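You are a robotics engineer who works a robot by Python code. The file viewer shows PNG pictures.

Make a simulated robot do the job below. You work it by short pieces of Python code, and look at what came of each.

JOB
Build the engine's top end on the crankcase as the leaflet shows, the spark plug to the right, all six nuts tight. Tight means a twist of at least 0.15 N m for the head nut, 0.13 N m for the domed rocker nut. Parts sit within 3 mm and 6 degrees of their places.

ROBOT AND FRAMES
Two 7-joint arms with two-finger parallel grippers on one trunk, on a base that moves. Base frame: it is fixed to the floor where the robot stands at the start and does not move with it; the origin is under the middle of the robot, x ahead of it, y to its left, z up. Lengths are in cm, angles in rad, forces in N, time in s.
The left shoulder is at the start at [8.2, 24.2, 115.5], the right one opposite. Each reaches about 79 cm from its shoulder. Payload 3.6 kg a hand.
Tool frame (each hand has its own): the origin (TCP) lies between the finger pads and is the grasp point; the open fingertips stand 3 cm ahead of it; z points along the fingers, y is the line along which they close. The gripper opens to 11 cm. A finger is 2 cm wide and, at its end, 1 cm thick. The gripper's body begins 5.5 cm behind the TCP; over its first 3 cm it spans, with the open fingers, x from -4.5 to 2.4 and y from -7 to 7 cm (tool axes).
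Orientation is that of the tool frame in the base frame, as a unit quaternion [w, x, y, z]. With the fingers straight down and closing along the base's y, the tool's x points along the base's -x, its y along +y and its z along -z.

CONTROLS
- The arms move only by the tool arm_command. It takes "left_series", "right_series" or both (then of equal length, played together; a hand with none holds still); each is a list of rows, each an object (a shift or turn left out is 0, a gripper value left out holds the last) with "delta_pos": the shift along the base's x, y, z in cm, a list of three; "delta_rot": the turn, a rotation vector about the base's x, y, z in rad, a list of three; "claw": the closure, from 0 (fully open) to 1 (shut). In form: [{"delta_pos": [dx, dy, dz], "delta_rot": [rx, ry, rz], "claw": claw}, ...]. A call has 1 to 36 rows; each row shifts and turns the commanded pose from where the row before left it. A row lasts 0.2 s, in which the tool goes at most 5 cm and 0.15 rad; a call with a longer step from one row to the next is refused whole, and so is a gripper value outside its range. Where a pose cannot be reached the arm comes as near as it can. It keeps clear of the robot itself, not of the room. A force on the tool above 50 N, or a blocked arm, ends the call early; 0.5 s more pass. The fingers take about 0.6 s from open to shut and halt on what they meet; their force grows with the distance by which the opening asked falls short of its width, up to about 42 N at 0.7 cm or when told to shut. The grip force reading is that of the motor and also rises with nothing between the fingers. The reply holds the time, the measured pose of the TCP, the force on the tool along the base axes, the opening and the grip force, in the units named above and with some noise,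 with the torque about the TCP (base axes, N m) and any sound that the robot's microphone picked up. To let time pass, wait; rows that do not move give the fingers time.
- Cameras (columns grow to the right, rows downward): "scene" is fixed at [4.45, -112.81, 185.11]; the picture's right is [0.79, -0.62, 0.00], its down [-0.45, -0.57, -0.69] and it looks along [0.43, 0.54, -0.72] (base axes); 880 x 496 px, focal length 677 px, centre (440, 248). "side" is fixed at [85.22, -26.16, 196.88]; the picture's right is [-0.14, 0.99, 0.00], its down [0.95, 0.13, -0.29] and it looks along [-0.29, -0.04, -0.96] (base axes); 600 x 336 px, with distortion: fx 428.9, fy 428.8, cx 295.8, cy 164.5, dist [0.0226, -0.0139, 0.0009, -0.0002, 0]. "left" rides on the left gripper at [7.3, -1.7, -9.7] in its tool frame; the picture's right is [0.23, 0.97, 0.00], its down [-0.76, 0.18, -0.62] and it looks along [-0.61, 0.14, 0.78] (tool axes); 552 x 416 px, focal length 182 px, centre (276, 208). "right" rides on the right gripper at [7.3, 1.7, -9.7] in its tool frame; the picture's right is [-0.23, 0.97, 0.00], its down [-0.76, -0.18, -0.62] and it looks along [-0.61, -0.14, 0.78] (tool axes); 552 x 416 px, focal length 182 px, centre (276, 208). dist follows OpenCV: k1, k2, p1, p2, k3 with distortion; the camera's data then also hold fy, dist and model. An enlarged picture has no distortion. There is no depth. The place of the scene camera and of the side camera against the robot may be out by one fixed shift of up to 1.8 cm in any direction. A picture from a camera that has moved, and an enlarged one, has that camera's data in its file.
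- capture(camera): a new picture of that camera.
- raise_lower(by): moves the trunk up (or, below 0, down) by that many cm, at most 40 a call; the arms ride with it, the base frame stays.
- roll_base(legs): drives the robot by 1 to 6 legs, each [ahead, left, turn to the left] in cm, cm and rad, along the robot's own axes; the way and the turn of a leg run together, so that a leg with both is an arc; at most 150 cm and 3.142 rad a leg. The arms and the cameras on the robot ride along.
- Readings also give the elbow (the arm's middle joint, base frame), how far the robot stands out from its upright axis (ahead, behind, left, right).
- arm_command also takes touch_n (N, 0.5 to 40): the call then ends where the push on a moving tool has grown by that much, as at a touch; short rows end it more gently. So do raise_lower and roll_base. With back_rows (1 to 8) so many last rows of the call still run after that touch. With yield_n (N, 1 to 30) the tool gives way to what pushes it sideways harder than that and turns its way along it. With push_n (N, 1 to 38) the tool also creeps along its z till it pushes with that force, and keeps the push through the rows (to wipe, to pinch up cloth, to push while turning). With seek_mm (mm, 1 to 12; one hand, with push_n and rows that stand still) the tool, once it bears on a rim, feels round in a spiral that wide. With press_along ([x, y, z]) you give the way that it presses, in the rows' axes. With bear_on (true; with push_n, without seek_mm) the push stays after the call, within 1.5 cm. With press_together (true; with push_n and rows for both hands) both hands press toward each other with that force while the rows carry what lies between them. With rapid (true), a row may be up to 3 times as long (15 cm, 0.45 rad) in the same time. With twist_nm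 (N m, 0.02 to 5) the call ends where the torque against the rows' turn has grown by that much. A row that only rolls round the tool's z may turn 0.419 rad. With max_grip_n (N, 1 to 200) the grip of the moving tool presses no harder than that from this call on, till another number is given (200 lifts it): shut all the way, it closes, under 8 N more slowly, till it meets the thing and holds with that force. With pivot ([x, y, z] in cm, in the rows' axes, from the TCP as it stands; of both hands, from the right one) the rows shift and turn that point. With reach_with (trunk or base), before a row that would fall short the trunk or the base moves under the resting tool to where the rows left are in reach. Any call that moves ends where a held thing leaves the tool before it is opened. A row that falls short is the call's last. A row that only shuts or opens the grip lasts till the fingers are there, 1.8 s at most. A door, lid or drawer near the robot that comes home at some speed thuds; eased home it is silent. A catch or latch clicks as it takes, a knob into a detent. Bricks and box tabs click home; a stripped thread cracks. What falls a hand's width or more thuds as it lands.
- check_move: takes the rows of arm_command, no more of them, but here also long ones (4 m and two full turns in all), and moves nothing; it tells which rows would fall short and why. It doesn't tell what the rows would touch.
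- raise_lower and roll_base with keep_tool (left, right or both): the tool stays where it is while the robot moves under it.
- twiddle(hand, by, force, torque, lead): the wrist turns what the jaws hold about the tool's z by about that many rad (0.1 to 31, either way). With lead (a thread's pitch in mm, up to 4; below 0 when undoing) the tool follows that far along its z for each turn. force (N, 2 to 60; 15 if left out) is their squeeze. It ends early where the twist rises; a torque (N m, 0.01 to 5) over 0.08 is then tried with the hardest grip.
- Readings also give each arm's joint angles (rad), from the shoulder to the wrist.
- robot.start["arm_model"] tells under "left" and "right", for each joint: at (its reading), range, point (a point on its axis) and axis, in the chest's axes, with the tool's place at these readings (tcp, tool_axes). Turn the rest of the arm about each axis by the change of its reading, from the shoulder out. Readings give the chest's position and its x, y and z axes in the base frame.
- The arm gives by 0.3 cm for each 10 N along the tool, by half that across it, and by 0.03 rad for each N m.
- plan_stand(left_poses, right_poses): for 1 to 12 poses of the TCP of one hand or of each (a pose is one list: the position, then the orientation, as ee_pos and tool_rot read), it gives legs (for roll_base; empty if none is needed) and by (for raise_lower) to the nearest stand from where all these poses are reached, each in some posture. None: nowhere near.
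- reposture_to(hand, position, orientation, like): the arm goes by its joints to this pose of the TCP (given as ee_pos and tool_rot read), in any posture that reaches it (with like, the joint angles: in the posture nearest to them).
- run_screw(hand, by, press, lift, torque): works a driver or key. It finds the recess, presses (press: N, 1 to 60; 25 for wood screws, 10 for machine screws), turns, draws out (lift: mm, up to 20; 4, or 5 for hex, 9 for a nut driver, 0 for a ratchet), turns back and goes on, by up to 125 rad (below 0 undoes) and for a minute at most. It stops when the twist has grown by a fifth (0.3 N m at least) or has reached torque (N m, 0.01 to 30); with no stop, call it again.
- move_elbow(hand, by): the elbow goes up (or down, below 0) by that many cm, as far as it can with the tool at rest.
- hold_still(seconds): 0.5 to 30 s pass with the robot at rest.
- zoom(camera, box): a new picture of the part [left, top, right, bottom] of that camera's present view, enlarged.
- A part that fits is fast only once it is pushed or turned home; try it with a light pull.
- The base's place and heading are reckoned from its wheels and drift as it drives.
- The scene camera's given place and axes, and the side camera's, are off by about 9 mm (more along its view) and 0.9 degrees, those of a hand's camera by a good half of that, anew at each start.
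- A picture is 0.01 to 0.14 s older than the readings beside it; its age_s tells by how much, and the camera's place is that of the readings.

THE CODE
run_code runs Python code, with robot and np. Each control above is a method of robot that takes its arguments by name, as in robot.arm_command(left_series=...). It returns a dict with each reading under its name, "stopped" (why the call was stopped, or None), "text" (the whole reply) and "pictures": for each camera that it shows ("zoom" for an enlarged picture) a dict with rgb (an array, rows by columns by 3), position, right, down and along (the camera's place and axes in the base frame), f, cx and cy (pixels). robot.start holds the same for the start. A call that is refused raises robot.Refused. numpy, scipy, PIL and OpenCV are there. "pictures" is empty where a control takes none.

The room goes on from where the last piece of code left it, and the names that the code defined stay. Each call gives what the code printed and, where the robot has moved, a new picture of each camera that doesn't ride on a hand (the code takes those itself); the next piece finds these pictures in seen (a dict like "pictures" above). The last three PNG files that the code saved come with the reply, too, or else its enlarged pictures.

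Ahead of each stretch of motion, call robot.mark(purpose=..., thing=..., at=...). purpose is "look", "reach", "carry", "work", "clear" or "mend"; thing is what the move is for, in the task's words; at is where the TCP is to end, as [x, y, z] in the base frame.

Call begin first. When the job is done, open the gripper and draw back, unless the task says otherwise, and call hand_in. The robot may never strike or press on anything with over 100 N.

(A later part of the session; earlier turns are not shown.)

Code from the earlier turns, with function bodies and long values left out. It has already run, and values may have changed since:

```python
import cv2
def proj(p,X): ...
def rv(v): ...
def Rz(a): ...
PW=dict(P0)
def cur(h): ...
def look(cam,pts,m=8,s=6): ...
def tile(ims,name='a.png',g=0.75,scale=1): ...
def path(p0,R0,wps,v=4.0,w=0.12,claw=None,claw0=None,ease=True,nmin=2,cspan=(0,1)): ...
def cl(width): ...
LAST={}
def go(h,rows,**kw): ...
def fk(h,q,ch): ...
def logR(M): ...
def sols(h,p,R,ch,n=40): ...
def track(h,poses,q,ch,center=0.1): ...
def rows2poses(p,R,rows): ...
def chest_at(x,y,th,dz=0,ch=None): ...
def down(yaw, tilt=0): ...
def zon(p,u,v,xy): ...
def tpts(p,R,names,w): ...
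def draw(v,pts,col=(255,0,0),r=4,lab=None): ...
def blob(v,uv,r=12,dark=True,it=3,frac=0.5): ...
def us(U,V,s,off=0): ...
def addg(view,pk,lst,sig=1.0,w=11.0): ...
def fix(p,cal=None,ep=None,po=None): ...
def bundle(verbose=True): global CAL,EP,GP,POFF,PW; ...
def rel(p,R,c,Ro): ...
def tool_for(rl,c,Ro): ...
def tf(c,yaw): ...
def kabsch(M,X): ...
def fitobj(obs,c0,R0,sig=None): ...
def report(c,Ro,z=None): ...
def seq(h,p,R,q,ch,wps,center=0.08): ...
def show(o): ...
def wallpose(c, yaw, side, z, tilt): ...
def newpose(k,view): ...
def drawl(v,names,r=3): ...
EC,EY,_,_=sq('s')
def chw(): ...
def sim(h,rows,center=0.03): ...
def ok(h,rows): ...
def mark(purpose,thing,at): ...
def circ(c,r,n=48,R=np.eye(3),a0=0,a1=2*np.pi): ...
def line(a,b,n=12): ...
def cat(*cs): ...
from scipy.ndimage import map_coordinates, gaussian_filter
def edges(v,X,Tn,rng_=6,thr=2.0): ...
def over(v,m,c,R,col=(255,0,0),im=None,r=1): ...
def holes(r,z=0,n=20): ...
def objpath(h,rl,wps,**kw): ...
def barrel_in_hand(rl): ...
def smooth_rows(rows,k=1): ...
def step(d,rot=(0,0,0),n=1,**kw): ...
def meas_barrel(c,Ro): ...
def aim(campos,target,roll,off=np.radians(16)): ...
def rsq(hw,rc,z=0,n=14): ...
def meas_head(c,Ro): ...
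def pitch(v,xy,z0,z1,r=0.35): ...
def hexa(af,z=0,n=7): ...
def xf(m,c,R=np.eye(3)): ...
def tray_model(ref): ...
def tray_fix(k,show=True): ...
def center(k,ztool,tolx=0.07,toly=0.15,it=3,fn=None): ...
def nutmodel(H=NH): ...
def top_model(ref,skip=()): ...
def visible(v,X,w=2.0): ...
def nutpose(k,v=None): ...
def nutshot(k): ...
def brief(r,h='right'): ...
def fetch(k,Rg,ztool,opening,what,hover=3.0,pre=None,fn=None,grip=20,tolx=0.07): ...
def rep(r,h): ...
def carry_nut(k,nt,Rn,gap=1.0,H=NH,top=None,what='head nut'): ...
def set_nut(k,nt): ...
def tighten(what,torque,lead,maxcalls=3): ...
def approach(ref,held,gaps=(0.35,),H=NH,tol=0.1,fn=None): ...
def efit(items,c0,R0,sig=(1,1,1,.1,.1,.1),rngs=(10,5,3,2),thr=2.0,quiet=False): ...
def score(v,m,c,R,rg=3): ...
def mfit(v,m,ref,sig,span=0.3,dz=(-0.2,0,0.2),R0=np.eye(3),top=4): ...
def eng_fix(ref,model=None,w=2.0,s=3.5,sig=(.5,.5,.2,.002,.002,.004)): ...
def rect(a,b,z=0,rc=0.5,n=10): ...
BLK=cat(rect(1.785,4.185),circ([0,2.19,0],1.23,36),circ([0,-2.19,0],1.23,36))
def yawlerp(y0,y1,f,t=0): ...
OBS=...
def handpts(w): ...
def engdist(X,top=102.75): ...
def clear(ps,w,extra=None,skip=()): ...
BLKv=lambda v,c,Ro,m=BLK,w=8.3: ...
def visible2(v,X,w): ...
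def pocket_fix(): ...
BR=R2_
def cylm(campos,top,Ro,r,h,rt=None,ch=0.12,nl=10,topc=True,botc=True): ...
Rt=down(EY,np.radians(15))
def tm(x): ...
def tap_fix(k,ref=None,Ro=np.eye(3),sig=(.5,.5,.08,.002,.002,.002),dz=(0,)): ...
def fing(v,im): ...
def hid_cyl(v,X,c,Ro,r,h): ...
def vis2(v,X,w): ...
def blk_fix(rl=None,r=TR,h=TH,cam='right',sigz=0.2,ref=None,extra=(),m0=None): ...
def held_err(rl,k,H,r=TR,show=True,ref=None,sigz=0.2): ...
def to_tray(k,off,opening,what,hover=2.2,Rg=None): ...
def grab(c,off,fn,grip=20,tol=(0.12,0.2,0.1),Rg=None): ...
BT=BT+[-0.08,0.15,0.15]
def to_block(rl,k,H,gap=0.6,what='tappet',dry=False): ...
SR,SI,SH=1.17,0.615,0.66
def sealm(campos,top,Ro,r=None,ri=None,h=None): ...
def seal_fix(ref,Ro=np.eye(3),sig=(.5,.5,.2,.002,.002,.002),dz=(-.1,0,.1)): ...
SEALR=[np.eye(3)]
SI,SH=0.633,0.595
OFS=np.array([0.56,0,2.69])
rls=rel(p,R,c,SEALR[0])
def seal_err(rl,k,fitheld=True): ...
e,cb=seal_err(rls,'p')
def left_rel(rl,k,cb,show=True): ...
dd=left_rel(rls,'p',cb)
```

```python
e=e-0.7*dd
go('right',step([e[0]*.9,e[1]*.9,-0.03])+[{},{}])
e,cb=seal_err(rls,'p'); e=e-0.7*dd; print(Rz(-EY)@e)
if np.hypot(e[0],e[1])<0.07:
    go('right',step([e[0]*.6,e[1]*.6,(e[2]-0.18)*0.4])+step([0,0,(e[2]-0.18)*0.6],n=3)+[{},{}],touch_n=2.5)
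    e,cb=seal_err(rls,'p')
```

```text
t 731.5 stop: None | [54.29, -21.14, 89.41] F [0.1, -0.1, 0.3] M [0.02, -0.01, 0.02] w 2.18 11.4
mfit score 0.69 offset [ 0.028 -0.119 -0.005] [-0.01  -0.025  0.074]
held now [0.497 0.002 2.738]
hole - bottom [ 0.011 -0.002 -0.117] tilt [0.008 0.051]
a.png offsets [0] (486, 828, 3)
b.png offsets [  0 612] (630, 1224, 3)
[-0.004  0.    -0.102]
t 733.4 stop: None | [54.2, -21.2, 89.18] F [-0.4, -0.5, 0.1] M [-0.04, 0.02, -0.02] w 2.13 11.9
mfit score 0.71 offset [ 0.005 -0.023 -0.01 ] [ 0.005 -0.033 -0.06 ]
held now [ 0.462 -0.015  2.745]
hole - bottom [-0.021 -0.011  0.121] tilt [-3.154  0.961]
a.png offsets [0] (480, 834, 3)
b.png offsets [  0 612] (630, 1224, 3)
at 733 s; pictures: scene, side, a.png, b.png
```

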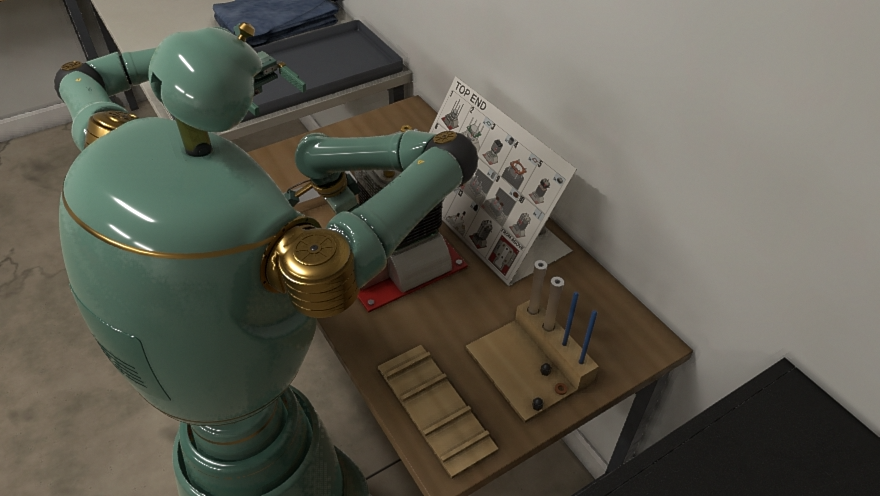

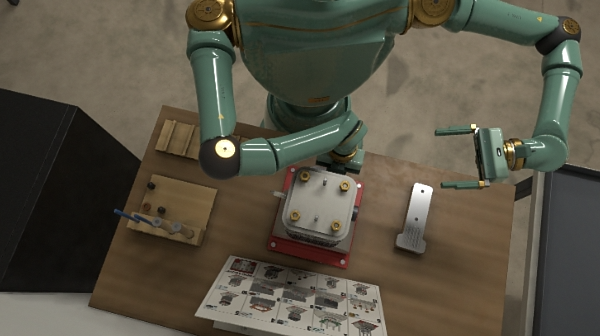

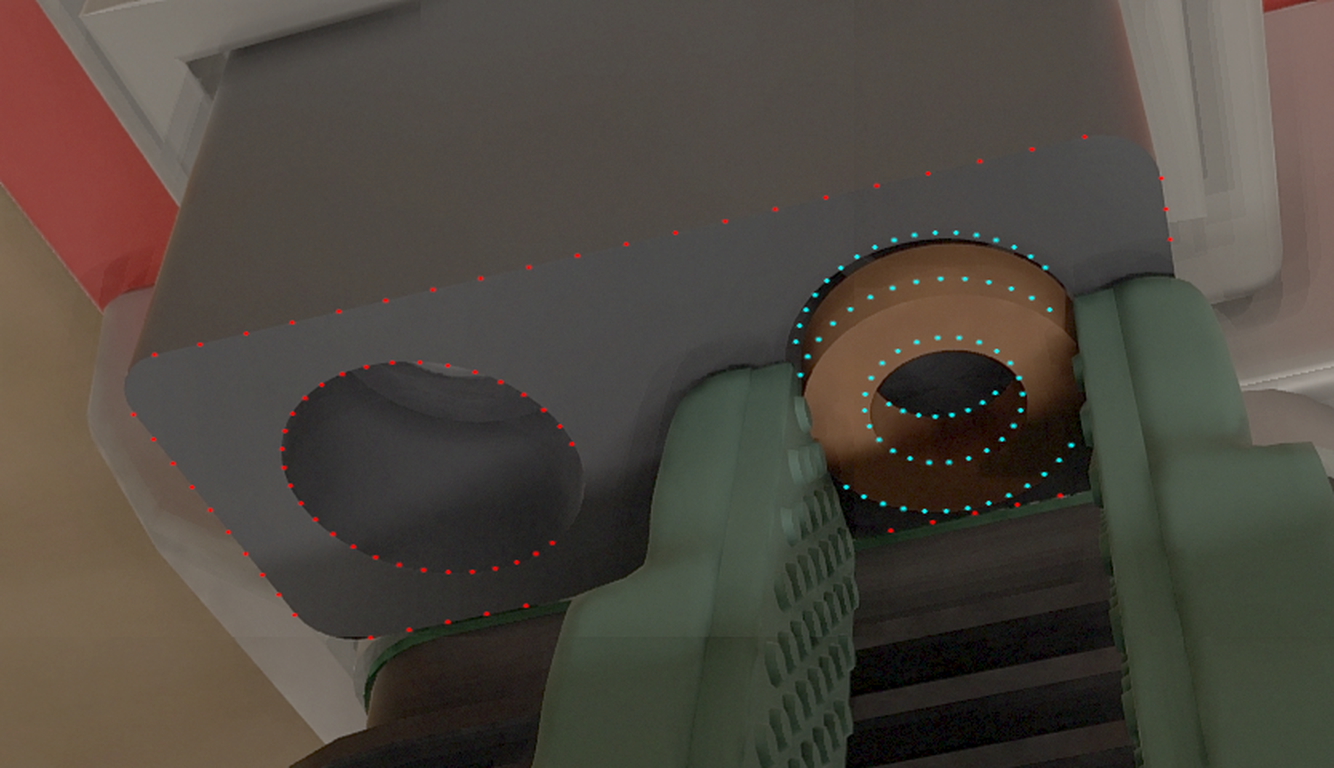

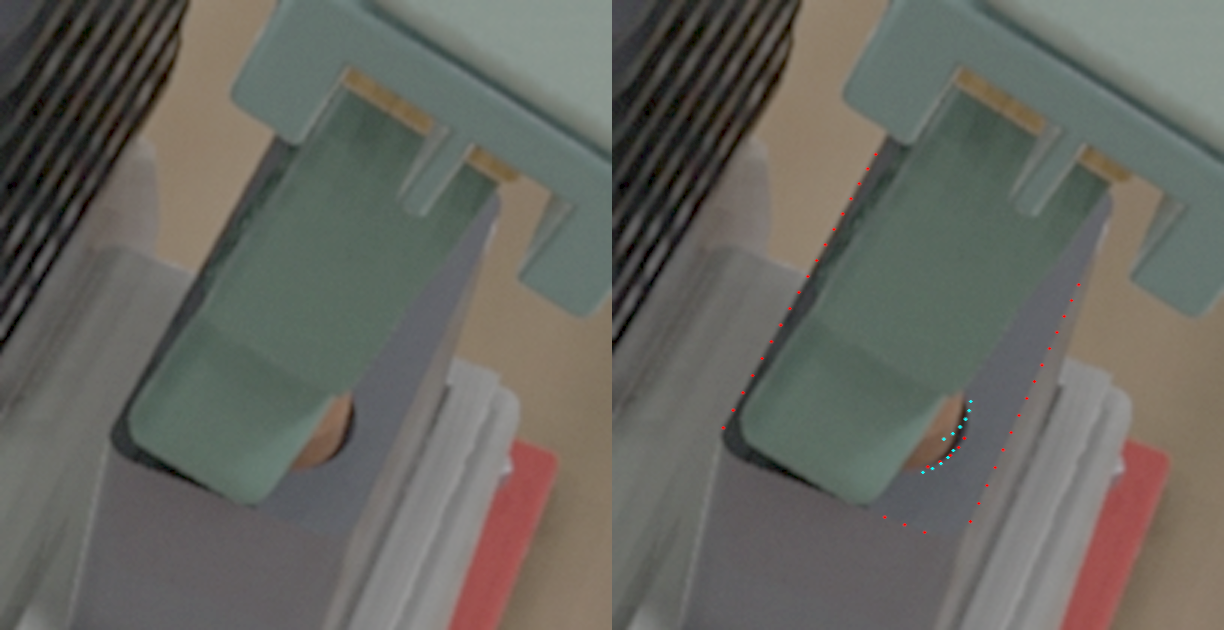

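```python
p,R=cur('right'); c0,R0=p+R@rls[0],R@rls[1]
cb,Rb_,v,im=blk_fix(rls,SR,SH); p,R=cur('right'); c0,R0=p+R@rls[0],R@rls[1]
best=[]
for ty in(-12,-6,0,6):
  for tx in(-4,0,4):
    Ri=Rz(EY)@rv(np.radians([tx,ty,0]))@Rz(-EY)@R0
    m=sealm(fix(v)['position'],c0,Ri); kk=vis2(v,c0+m[0]@Ri.T,2.25); m=(m[0][kk],m[1][kk])
    for dx in(0,0.1,.2):
        c,Ro=efit([(v,m)],c0+[dx,0,0],Ri,sig=(.3,.3,.3,.15,.15,.002),rngs=(8,5,3,2),quiet=True); best.append((score(v,m,c,Ro),c,Ro,m))
best.sort(key=lambda t:-t[0])
for s_,c,Ro,m in best[:4]: print('%.2f'%s_,'in tool',R.T@(c-p),'hole-bottom',Rz(-EY)@(cb+Rb_@[0,2.19,0]-(c-Ro[:,2]*SH)),'tilt',np.degrees(Rz(-EY)@Ro[:,2])[:2])
s_,c,Ro,m=best[0]; v2=look('right',np.array([c]),26,6)
tile([v2,over(v2,circ(cb+Rb_@[0,2.19,0],1.23,60),np.zeros(3),np.eye(3),im=over(v2,m,c,Ro,(0,255,255)))],g=0.45,scale=3)
```

```text
mfit score 0.75 offset [-0.016  0.006  0.023] [ 0.021 -0.018 -0.091]
0.90 in tool [0.368 0.006 2.765] hole-bottom [-0.102 -0.017  0.15 ] tilt [ 0.621 -0.007]
0.90 in tool [0.369 0.007 2.762] hole-bottom [-0.1   -0.017  0.148] tilt [ 0.633 -0.025]
0.89 in tool [0.372 0.007 2.757] hole-bottom [-0.096 -0.017  0.144] tilt [0.655 0.056]
0.89 in tool [0.37  0.007 2.762] hole-bottom [-0.099 -0.017  0.148] tilt [0.643 0.06 ]
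a.png offsets [  0 312] (312, 624, 3)
at 733 s; pictures: a.png
```

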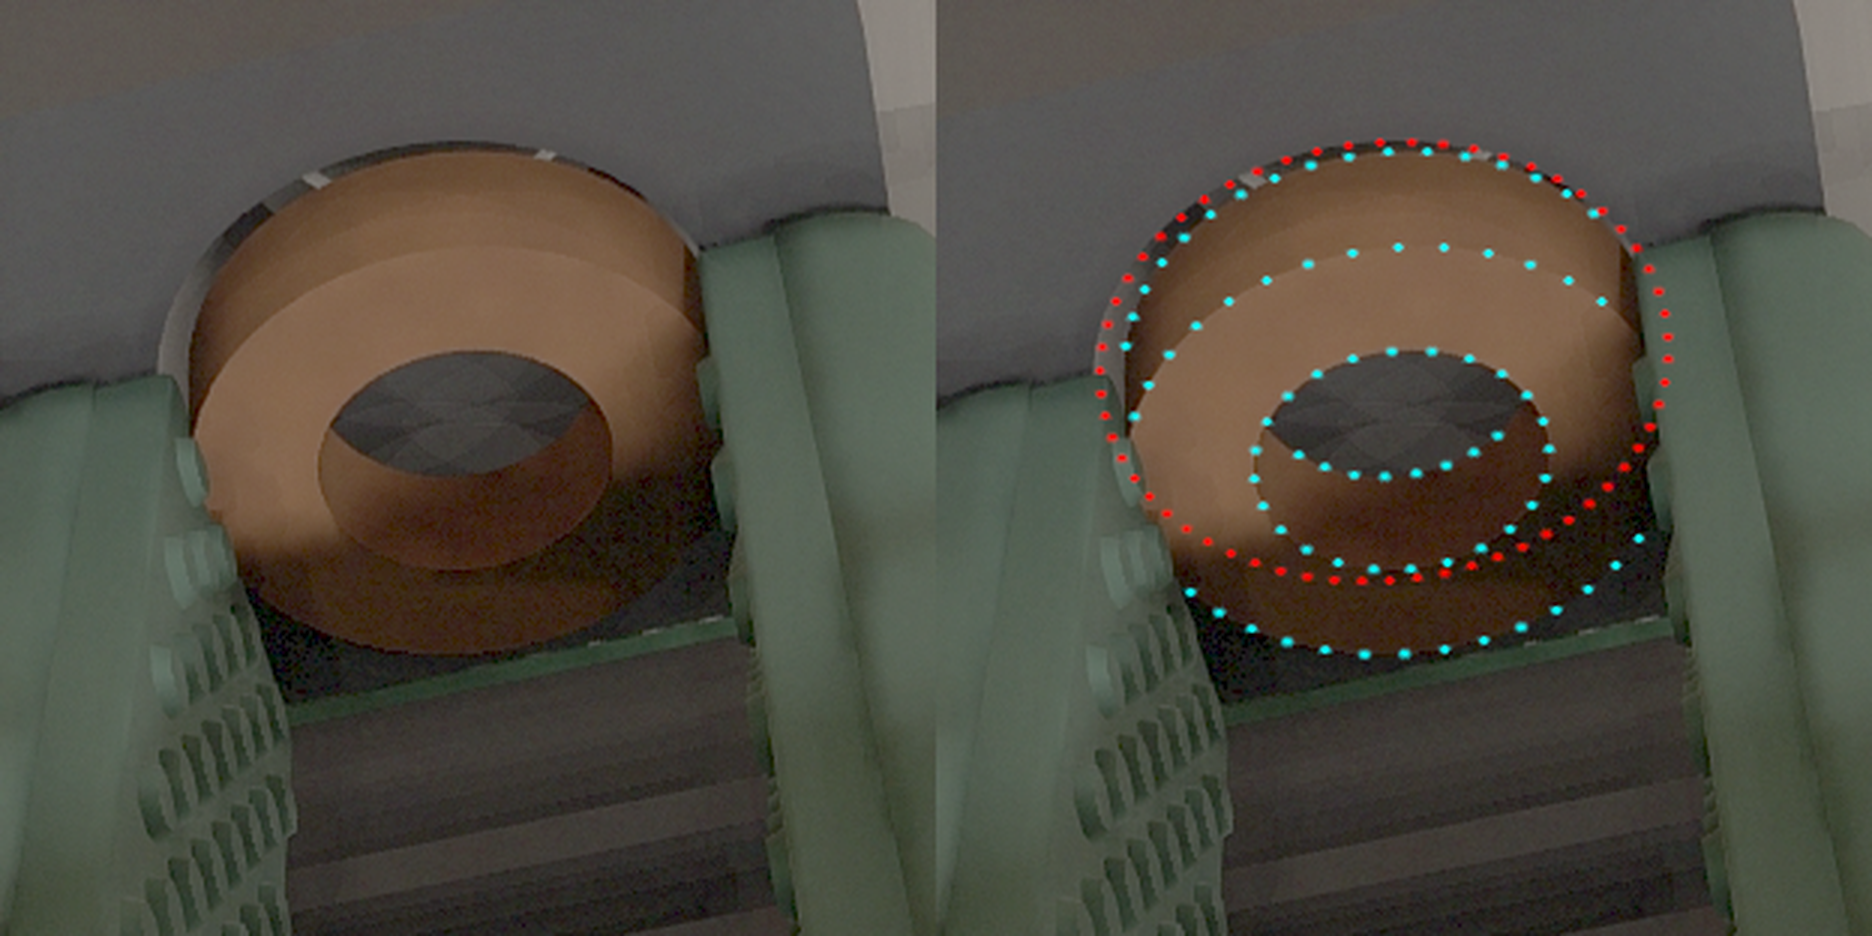

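```python
r=go('right',step([-0.02,-0.015,-0.09],n=2)+[{},{}],touch_n=2.5)
v1=look('right',np.array([c]),30,6)
if r['stopped'] is None:
    p,R=cur('right'); mark('clear','seal',p); go('right',[{'claw':cl(3.7)},{}])
v=look('right',np.vstack([BT+BLK[0]@BR.T,p+R@[1,0,3]]),14,6); tile([v1,v],g=0.5,scale=1.6)
```

```text
t 734.7 stop: stopped in row 4 (right hand): the force on the tool changed by as much as was asked; the commanded pose now lies on the row's line, as far along as the tool got | [54.17, -21.25, 89.18] F [-0.4, 1.5, 1.2] M [-0.01, -0.01, 0.01] w 2.12 12.1
a.png offsets [  0 360] (480, 1188, 3)
at 735 s; pictures: scene, side, a.png
```

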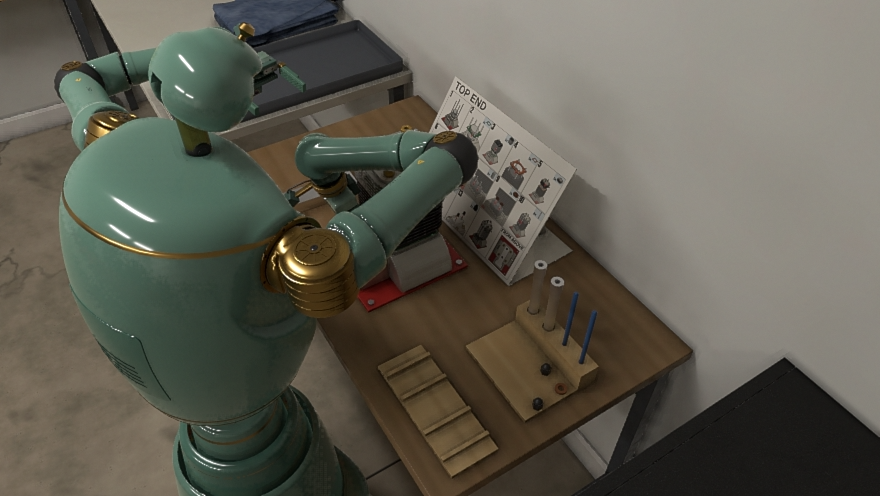

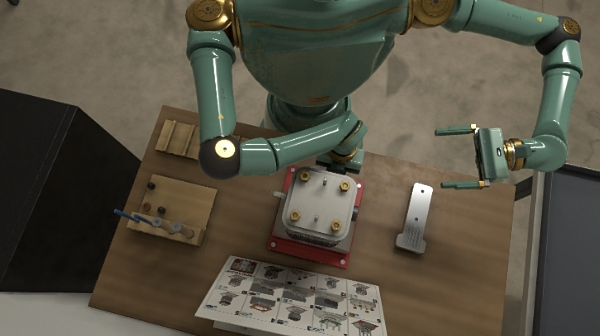

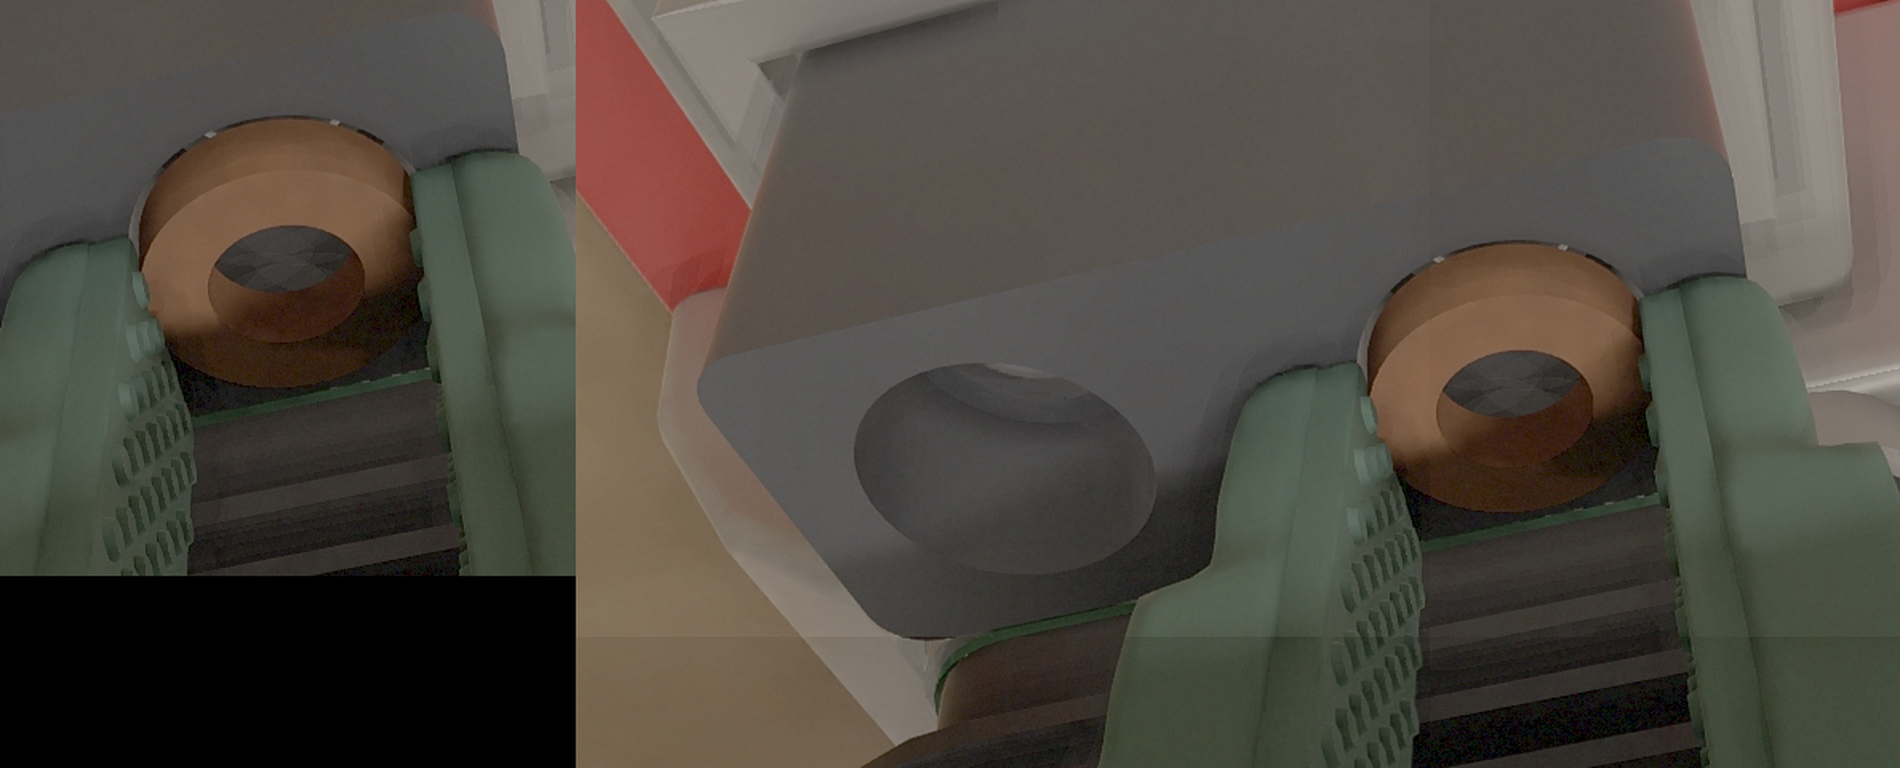

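```python
p,R=cur('right'); mark('clear','seal',p); go('right',[{'claw':cl(3.7)},{}])
v=look('right',np.vstack([BT+BLK[0]@BR.T,p+R@[1,0,3]]),14,6); tile([v],g=0.5,scale=1.8)
```

```text
t 735.5 stop: None | [54.19, -21.21, 89.18] F [0.5, -0.4, 1.0] M [0.0, 0.04, -0.02] w 3.72 0.2
a.png offsets [0] (480, 834, 3)
at 736 s; pictures: scene, side, a.png
```

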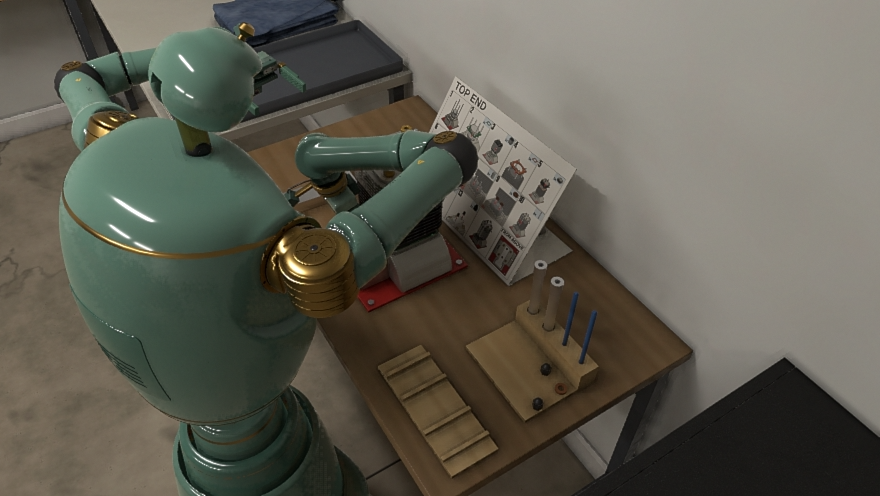

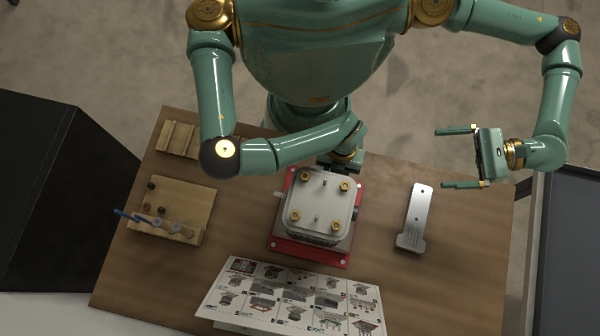

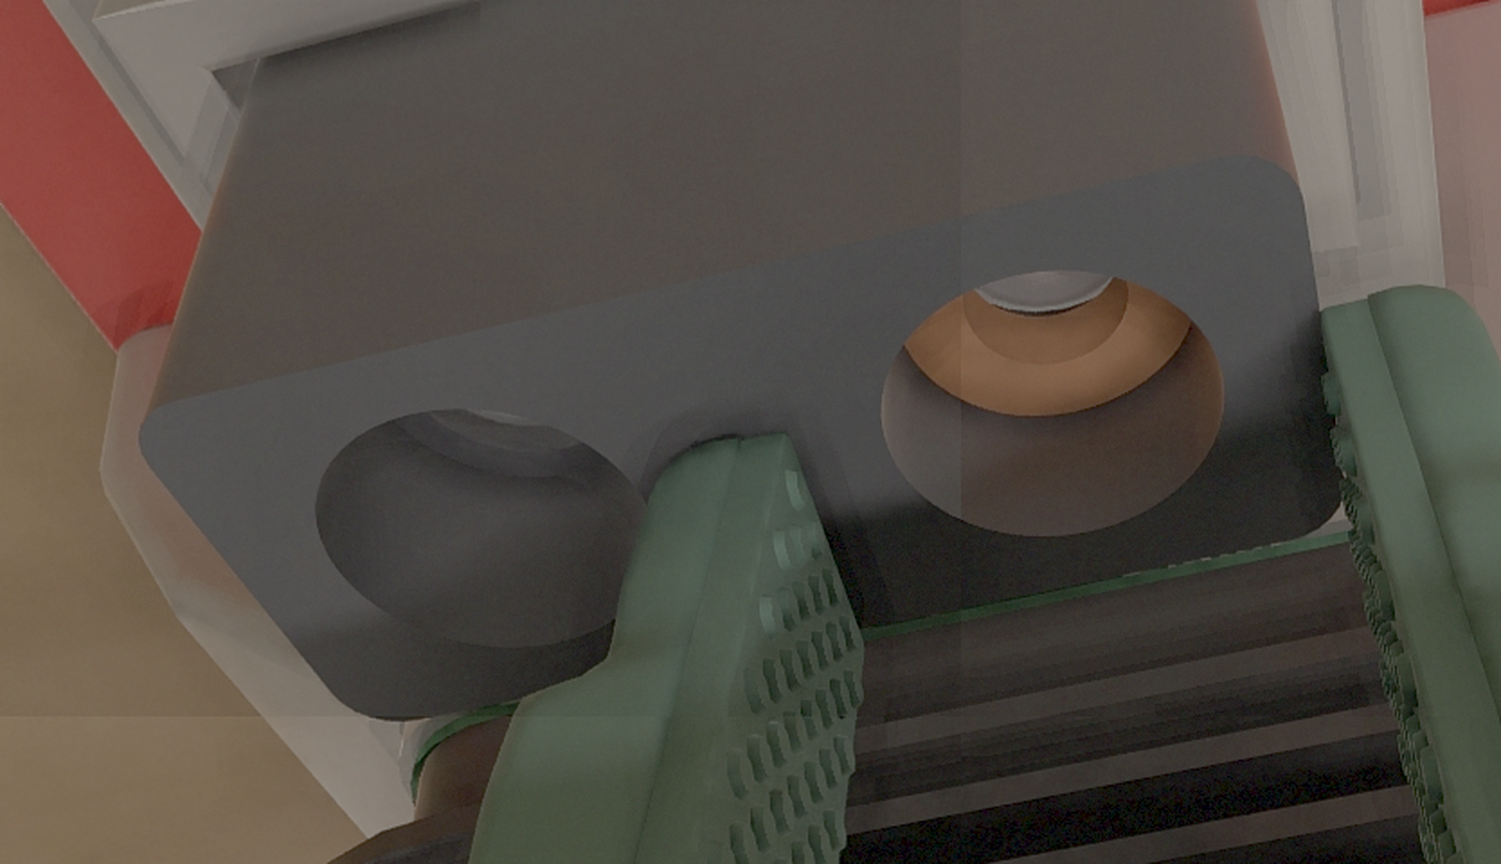

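```python
cb,Rb_,v,im=blk_fix(None,m0=cat(*[(BLK[0][np.hypot(BLK[0][:,0],BLK[0][:,1]+2.19)>1.3],BLK[1][np.hypot(BLK[0][:,0],BLK[0][:,1]+2.19)>1.3])]))
cs=cb+Rb_@[0,2.19,-1.88+SH]; im=over(v,cat(circ([0,0,0],SR,24,a0=-1.1,a1=1.1),circ([0,0,0],SI,16,a0=-1.3,a1=1.3)),cs,Rb_,(0,255,255),im); tile([im],'b.png',g=0.5,scale=1.3)
OBS['d1']=(np.array([61,-73.2,76.6]),np.array([61,-73.2,75.5]),1.05); OBS['d2']=(np.array([67.7,-68.4,76.6]),np.array([67.7,-68.4,75.5]),1.05)
p,R=cur('right'); pn=PW['w2']-Rt@OFS
rows=path(p,R,[(p+[-0.4,-0.8,1.3],R),([52.4,-31,90.4],Rt),([55.8,-41.5,87.5],Rt),(pn+[-2.8,4,6.5],Rt),(pn+[-0.3,0.3,3.3],Rt),(pn+[0,0,1.8],Rt)],v=4.2,claw=cl(3.5))
assert ok('right',rows); assert clear(rows2poses(p,R,rows)+[(pn,Rt)],3.5)>0.3
mark('reach','seal',pn); go('right',rows,max_grip_n=200)
c,v,im=seal_fix(PW['w2']); p,R=cur('right'); print(R.T@(c-p)); tile([fing(v,im)],g=0.6,scale=1.5)
```

```text
mfit score 0.68 offset [-0.07  -0.021  0.097] [-0.002  0.007  0.043]
b.png offsets [0] (480, 834, 3)
clearances {'engine': (1.2, 0), 'tube2': (5.2, 15), 'rod1': (3.6, 16), 'rod2': (1.6, 16), 'rsm': (5.5, 0), 'd1': (4.1, 16), 'd2': (1.0, 16)}
t 739.3 stop: None | [67.03, -73.53, 80.33] F [-0.1, 0.3, 0.4] M [-0.03, -0.01, -0.01] w 3.52 0.2
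mfit score 0.85 offset [ 0.08  -0.027  0.004] [ 0.002 -0.005 -0.   ]
[ 1.111 -0.037  4.643]
a.png offsets [0] (366, 606, 3)
at 739 s; pictures: scene, side, b.png, a.png
```

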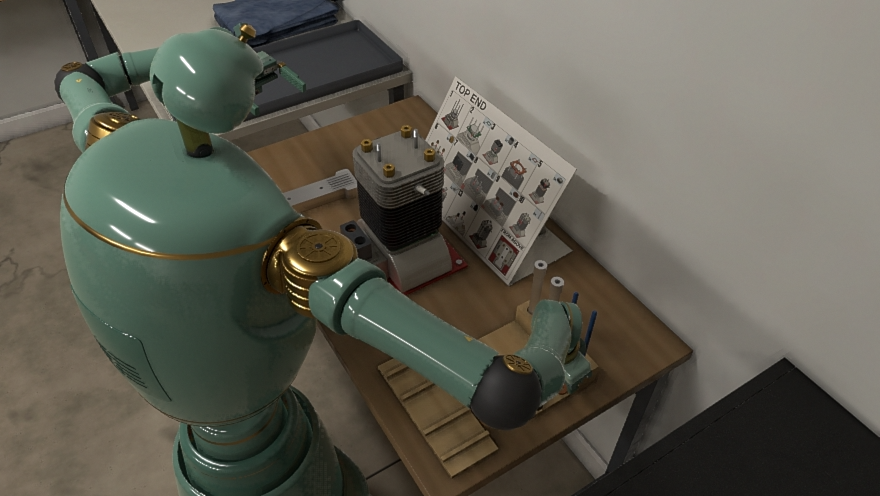

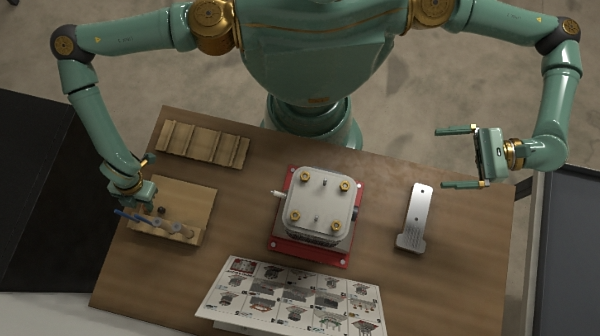

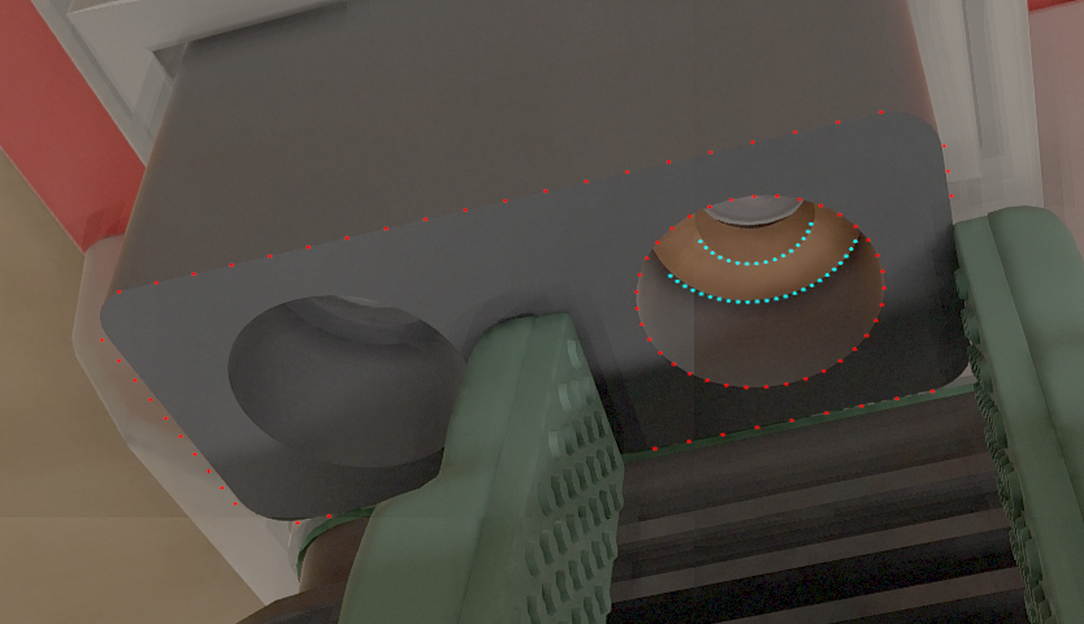

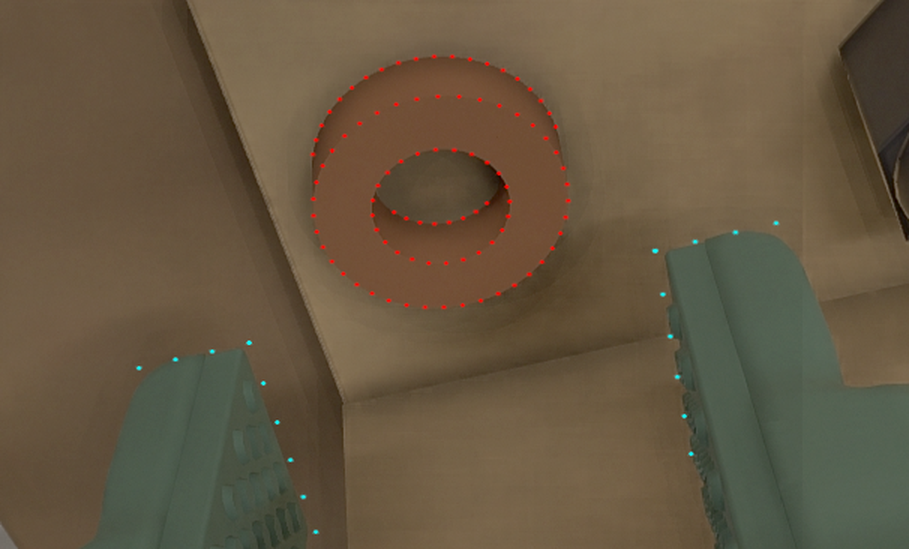

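```python
VD2=look('right',np.array([[61,-73.2,75],[61,-73.2,77.5],[67.7,-68.4,75],[67.7,-68.4,77.5],PW['w2']]),22,6); VD2c=c.copy()
OFS=np.array([0.54,0,2.71]); p,R=cur('right'); d=c-Rt@OFS-p; print(d)
go('right',step([d[0]*.6,d[1]*.6,d[2]*.39],logR(Rt@R.T))+step([d[0]*.1,d[1]*.1,d[2]*.39])+step([0,0,d[2]*.19])+[{}])
c,v,im=seal_fix(c); p,R=cur('right'); e=R.T@(c-p)-OFS; print('in tool err',e)
if abs(e[0])<0.12 and abs(e[1])<0.2 and abs(e[2])<0.06:
    go('right',[{'claw':1.0}],max_grip_n=14)
    c,v,im=seal_fix(c,sig=(.5,.5,.2,.05,.05,.002)); p,R=cur('right'); print('in tool',R.T@(c-p)); rls=rel(p,R,c,SEALR[0])
tile([fing(v,im)],g=0.6,scale=1.5)
```

```text
[-0.039 -0.024 -2.014]
t 740.4 stop: None | [67.08, -73.47, 78.26] F [0.5, -0.7, 0.0] M [0.0, 0.01, -0.02] w 3.52 0.0
mfit score 0.88 offset [-0.052 -0.074 -0.039] [ 0.001 -0.001 -0.   ]
in tool err [ 0.017 -0.057 -0.142]
a.png offsets [0] (354, 606, 3)
at 740 s; pictures: scene, side, a.png
```

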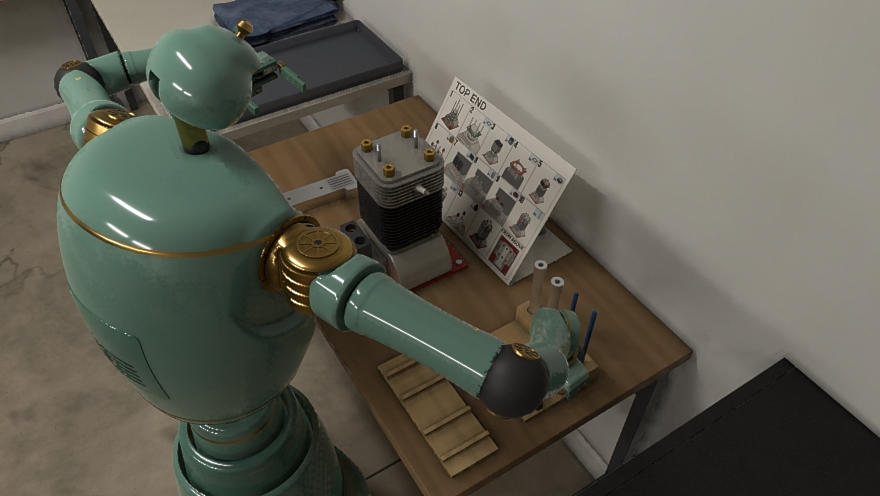

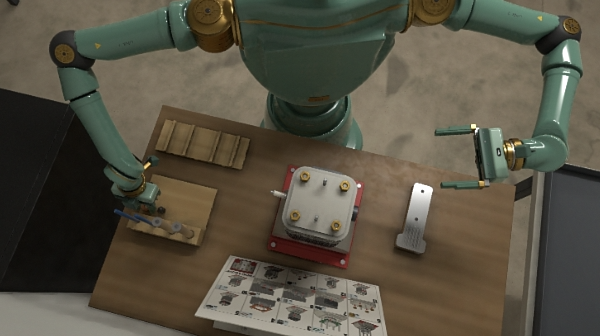

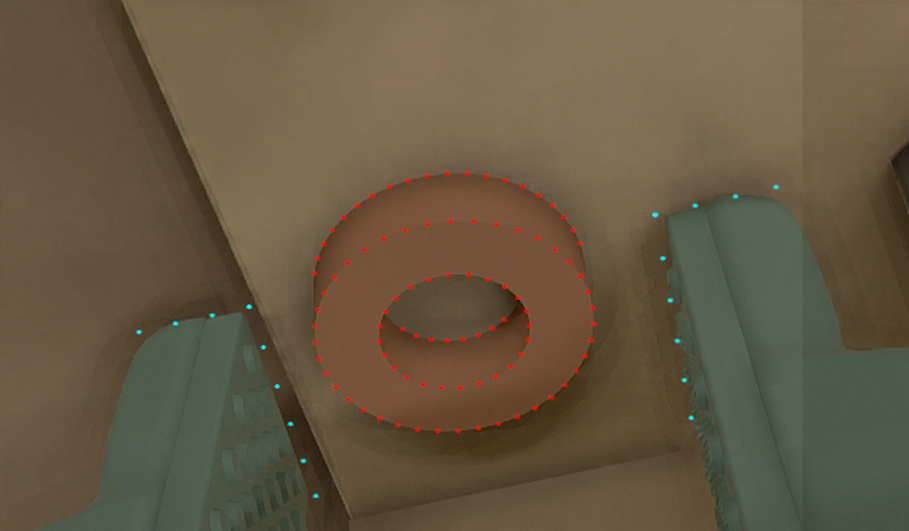

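```python
go('right',step(R@(e+[0,0,-0.01]))+[{},{}])
c,v,im=seal_fix(c); p,R=cur('right'); e=R.T@(c-p)-OFS; print('in tool err',e)
if abs(e[0])<0.14 and abs(e[1])<0.2 and -0.04<e[2]<0.07:
    go('right',[{'claw':1.0}],max_grip_n=14)
    c,v,im=seal_fix(c,sig=(.5,.5,.2,.05,.05,.002)); p,R=cur('right'); print('in tool',R.T@(c-p)); rls=rel(p,R,c,SEALR[0])
tile([fing(v,im)],g=0.6,scale=1.5)
```

```text
t 741.1 stop: None | [67.0, -73.46, 78.3] F [0.5, -0.1, -0.3] M [-0.04, -0.01, 0.0] w 3.52 0.1
mfit score 0.89 offset [-0.008 -0.146  0.008] [-0.    -0.012  0.   ]
in tool err [-0.065 -0.04   0.046]
t 742.5 stop: None | [66.94, -73.59, 78.28] F [0.6, -0.3, -0.2] M [-0.01, -0.05, -0.01] w 2.27 11.3
mfit score 0.89 offset [ 0.019  0.075 -0.045] [ 0.08  -0.155  0.   ]
in tool [0.496 0.013 2.729]
a.png offsets [0] (354, 606, 3)
at 743 s; pictures: scene, side, a.png
```

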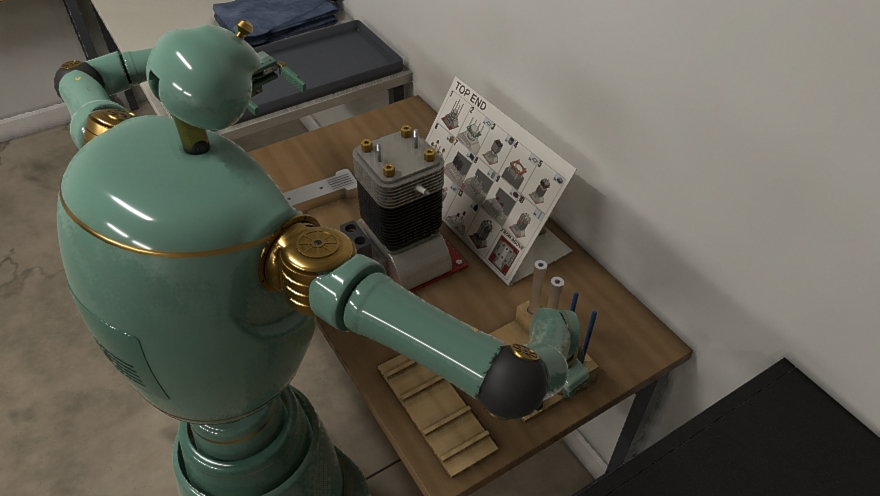

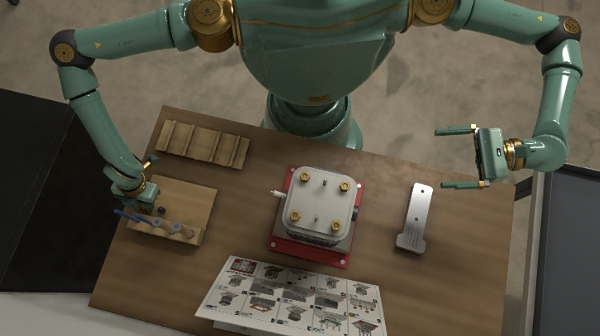

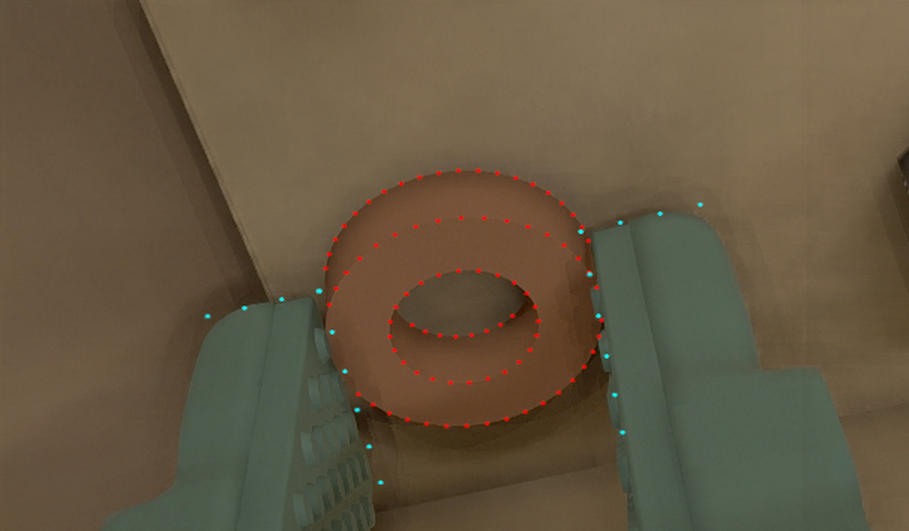

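```python
def seal_err(rl,k):
    cb,Rb_,v,im=blk_fix(rl,SR,SH); p,R=cur('right'); c,Ro=p+R@rl[0],R@rl[1]
    m=sealm(fix(v)['position'],c,Ro); kk=vis2(v,c+m[0]@Ro.T,LAST['right_gripper_width']+0.1); m=(m[0][kk],m[1][kk])
    c,Ro=mfit(v,m,c,(.2,.2,.03,.05,.05,.002),R0=Ro,span=0.2,dz=(0,)); print('held now',R.T@(c-p))
    e=cb+Rb_@[0,2.19 if k=='p' else -2.19,0]-(c-Ro[:,2]*SH); print('hole - bottom',Rz(-EY)@e,'tilt',np.degrees(Rz(-EY)@Ro[:,2])[:2])
    tile([over(v,m,c,Ro,(0,255,255),im)],g=0.55,scale=1.5)
    return e,cb,rel(p,R,c,Ro)
if to_block(rls,'m',SH,gap=0.5,what='seal'):
    e,cb,rl2=seal_err(rls,'m'); dd=left_rel(rl2,'m',cb); print(Rz(-EY)@(e-dd))
```

```text
clearances {'engine': (0.8, 15), 'tube2': (5.5, 3), 'rod1': (3.7, 0), 'rod2': (1.7, 0), 'rsm': (5.4, 15), 'd1': (4.3, 0), 'd2': (2.1, 0)}
t 746.2 stop: None | [53.58, -25.28, 89.91] F [-0.6, 0.9, 0.0] M [0.01, 0.01, 0.02] w 2.27 11.3
mfit score 0.67 offset [-0.012 -0.089  0.115] [ 0.005 -0.026 -0.074]
mfit score 0.95 offset [-0.012  0.002 -0.002] [ 0.043  0.214 -0.   ]
held now [0.508 0.013 2.727]
hole - bottom [ 0.213 -0.348 -0.548] tilt [0.106 0.047]
a.png offsets [0] (510, 840, 3)
shift block [-0.5  4. ] seal [-0.5  4. ] px per cm along right ray [-17.618   5.548] -> seal further by 0.000 resid [0. 0.]
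c.png offsets [0] (960, 816, 3)
[ 0.213 -0.348 -0.548]
at 746 s; pictures: scene, side, a.png, c.png
```

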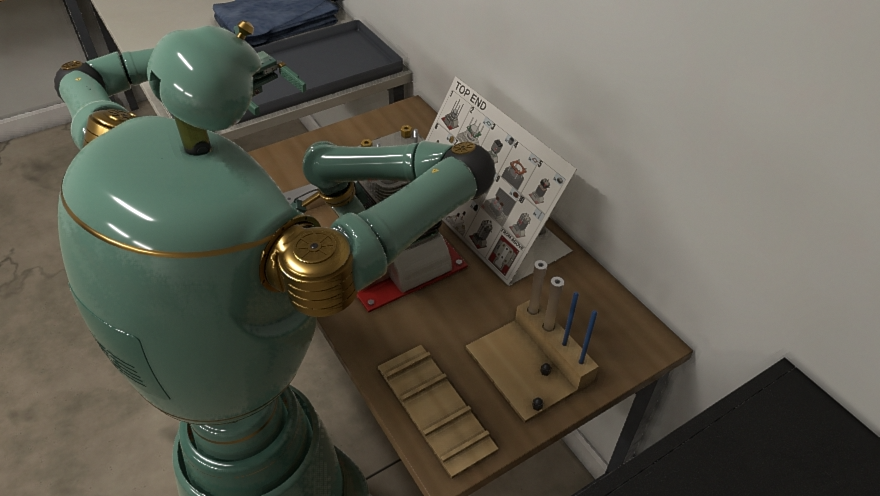

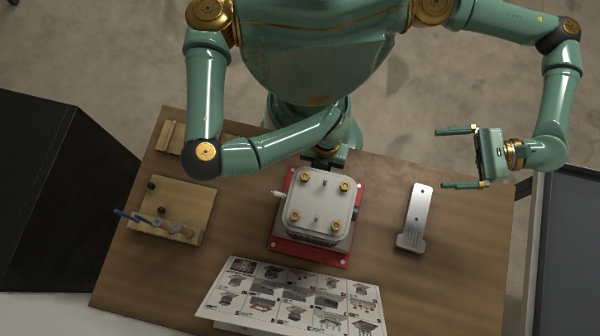

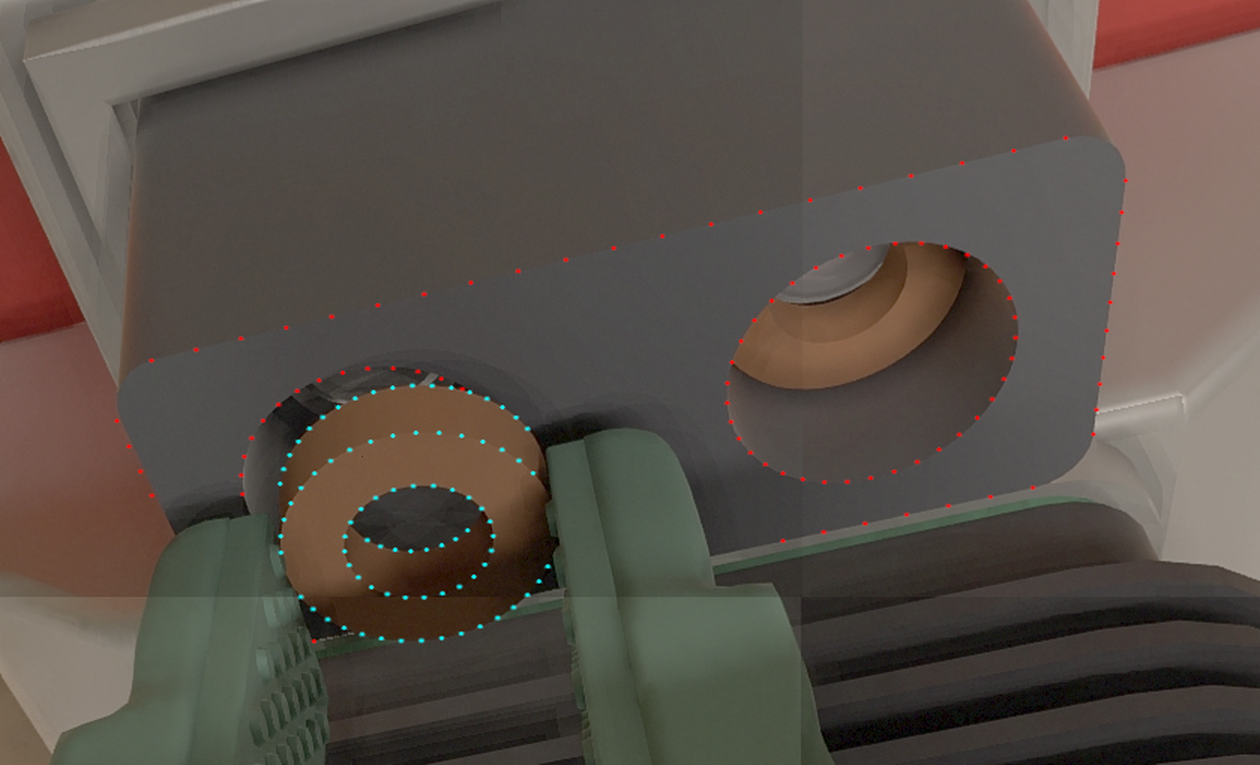

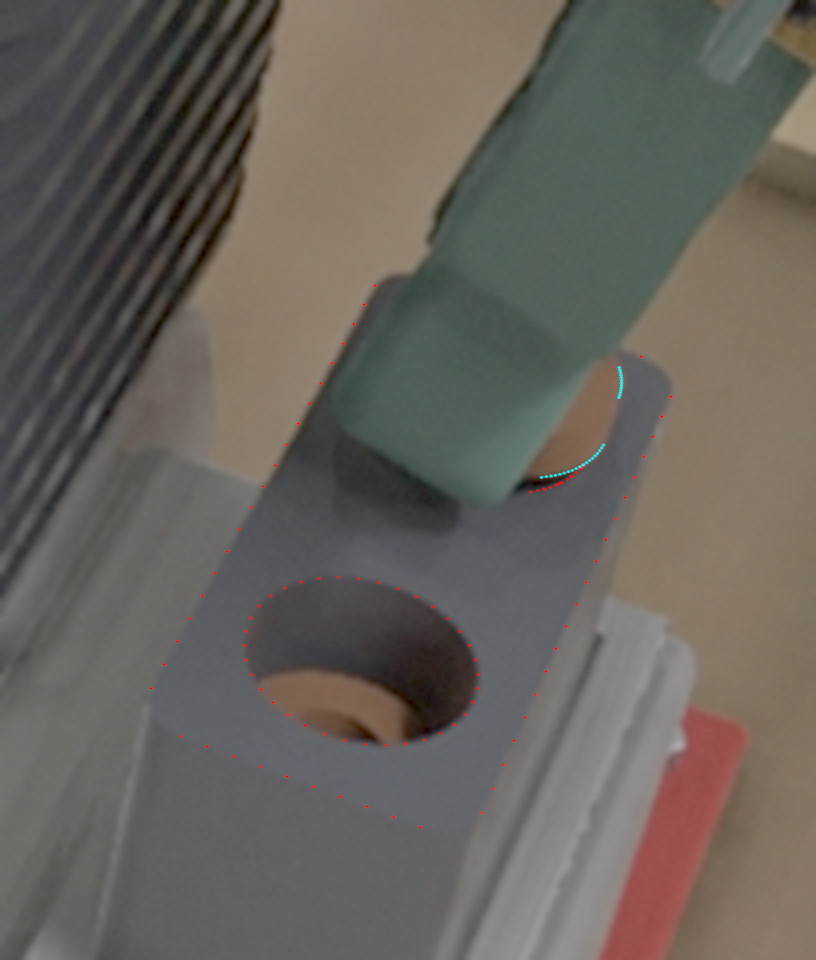

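```python
rls=rl2
go('right',step([e[0]*.72,e[1]*.72,e[2]+0.17])+[{},{}])
e,cb,rl2=seal_err(rls,'m')
if np.hypot(e[0],e[1])>0.05:
    go('right',step([e[0]*.8,e[1]*.8,min(0,e[2]+0.12)])+[{},{}]); e,cb,rl2=seal_err(rls,'m')
```

```text
t 746.8 stop: None | [53.74, -25.64, 89.45] F [0.4, -0.3, -0.7] M [0.0, 0.02, -0.01] w 2.27 11.5
mfit score 0.67 offset [ 0.001 -0.082 -0.   ] [ 0.003 -0.003 -0.022]
mfit score 0.91 offset [-0.001 -0.     0.002] [-0.091  0.006 -0.   ]
held now [0.508 0.013 2.725]
hole - bottom [-0.009  0.022 -0.177] tilt [0.25  0.053]
a.png offsets [0] (522, 870, 3)
at 747 s; pictures: scene, side, a.png
```

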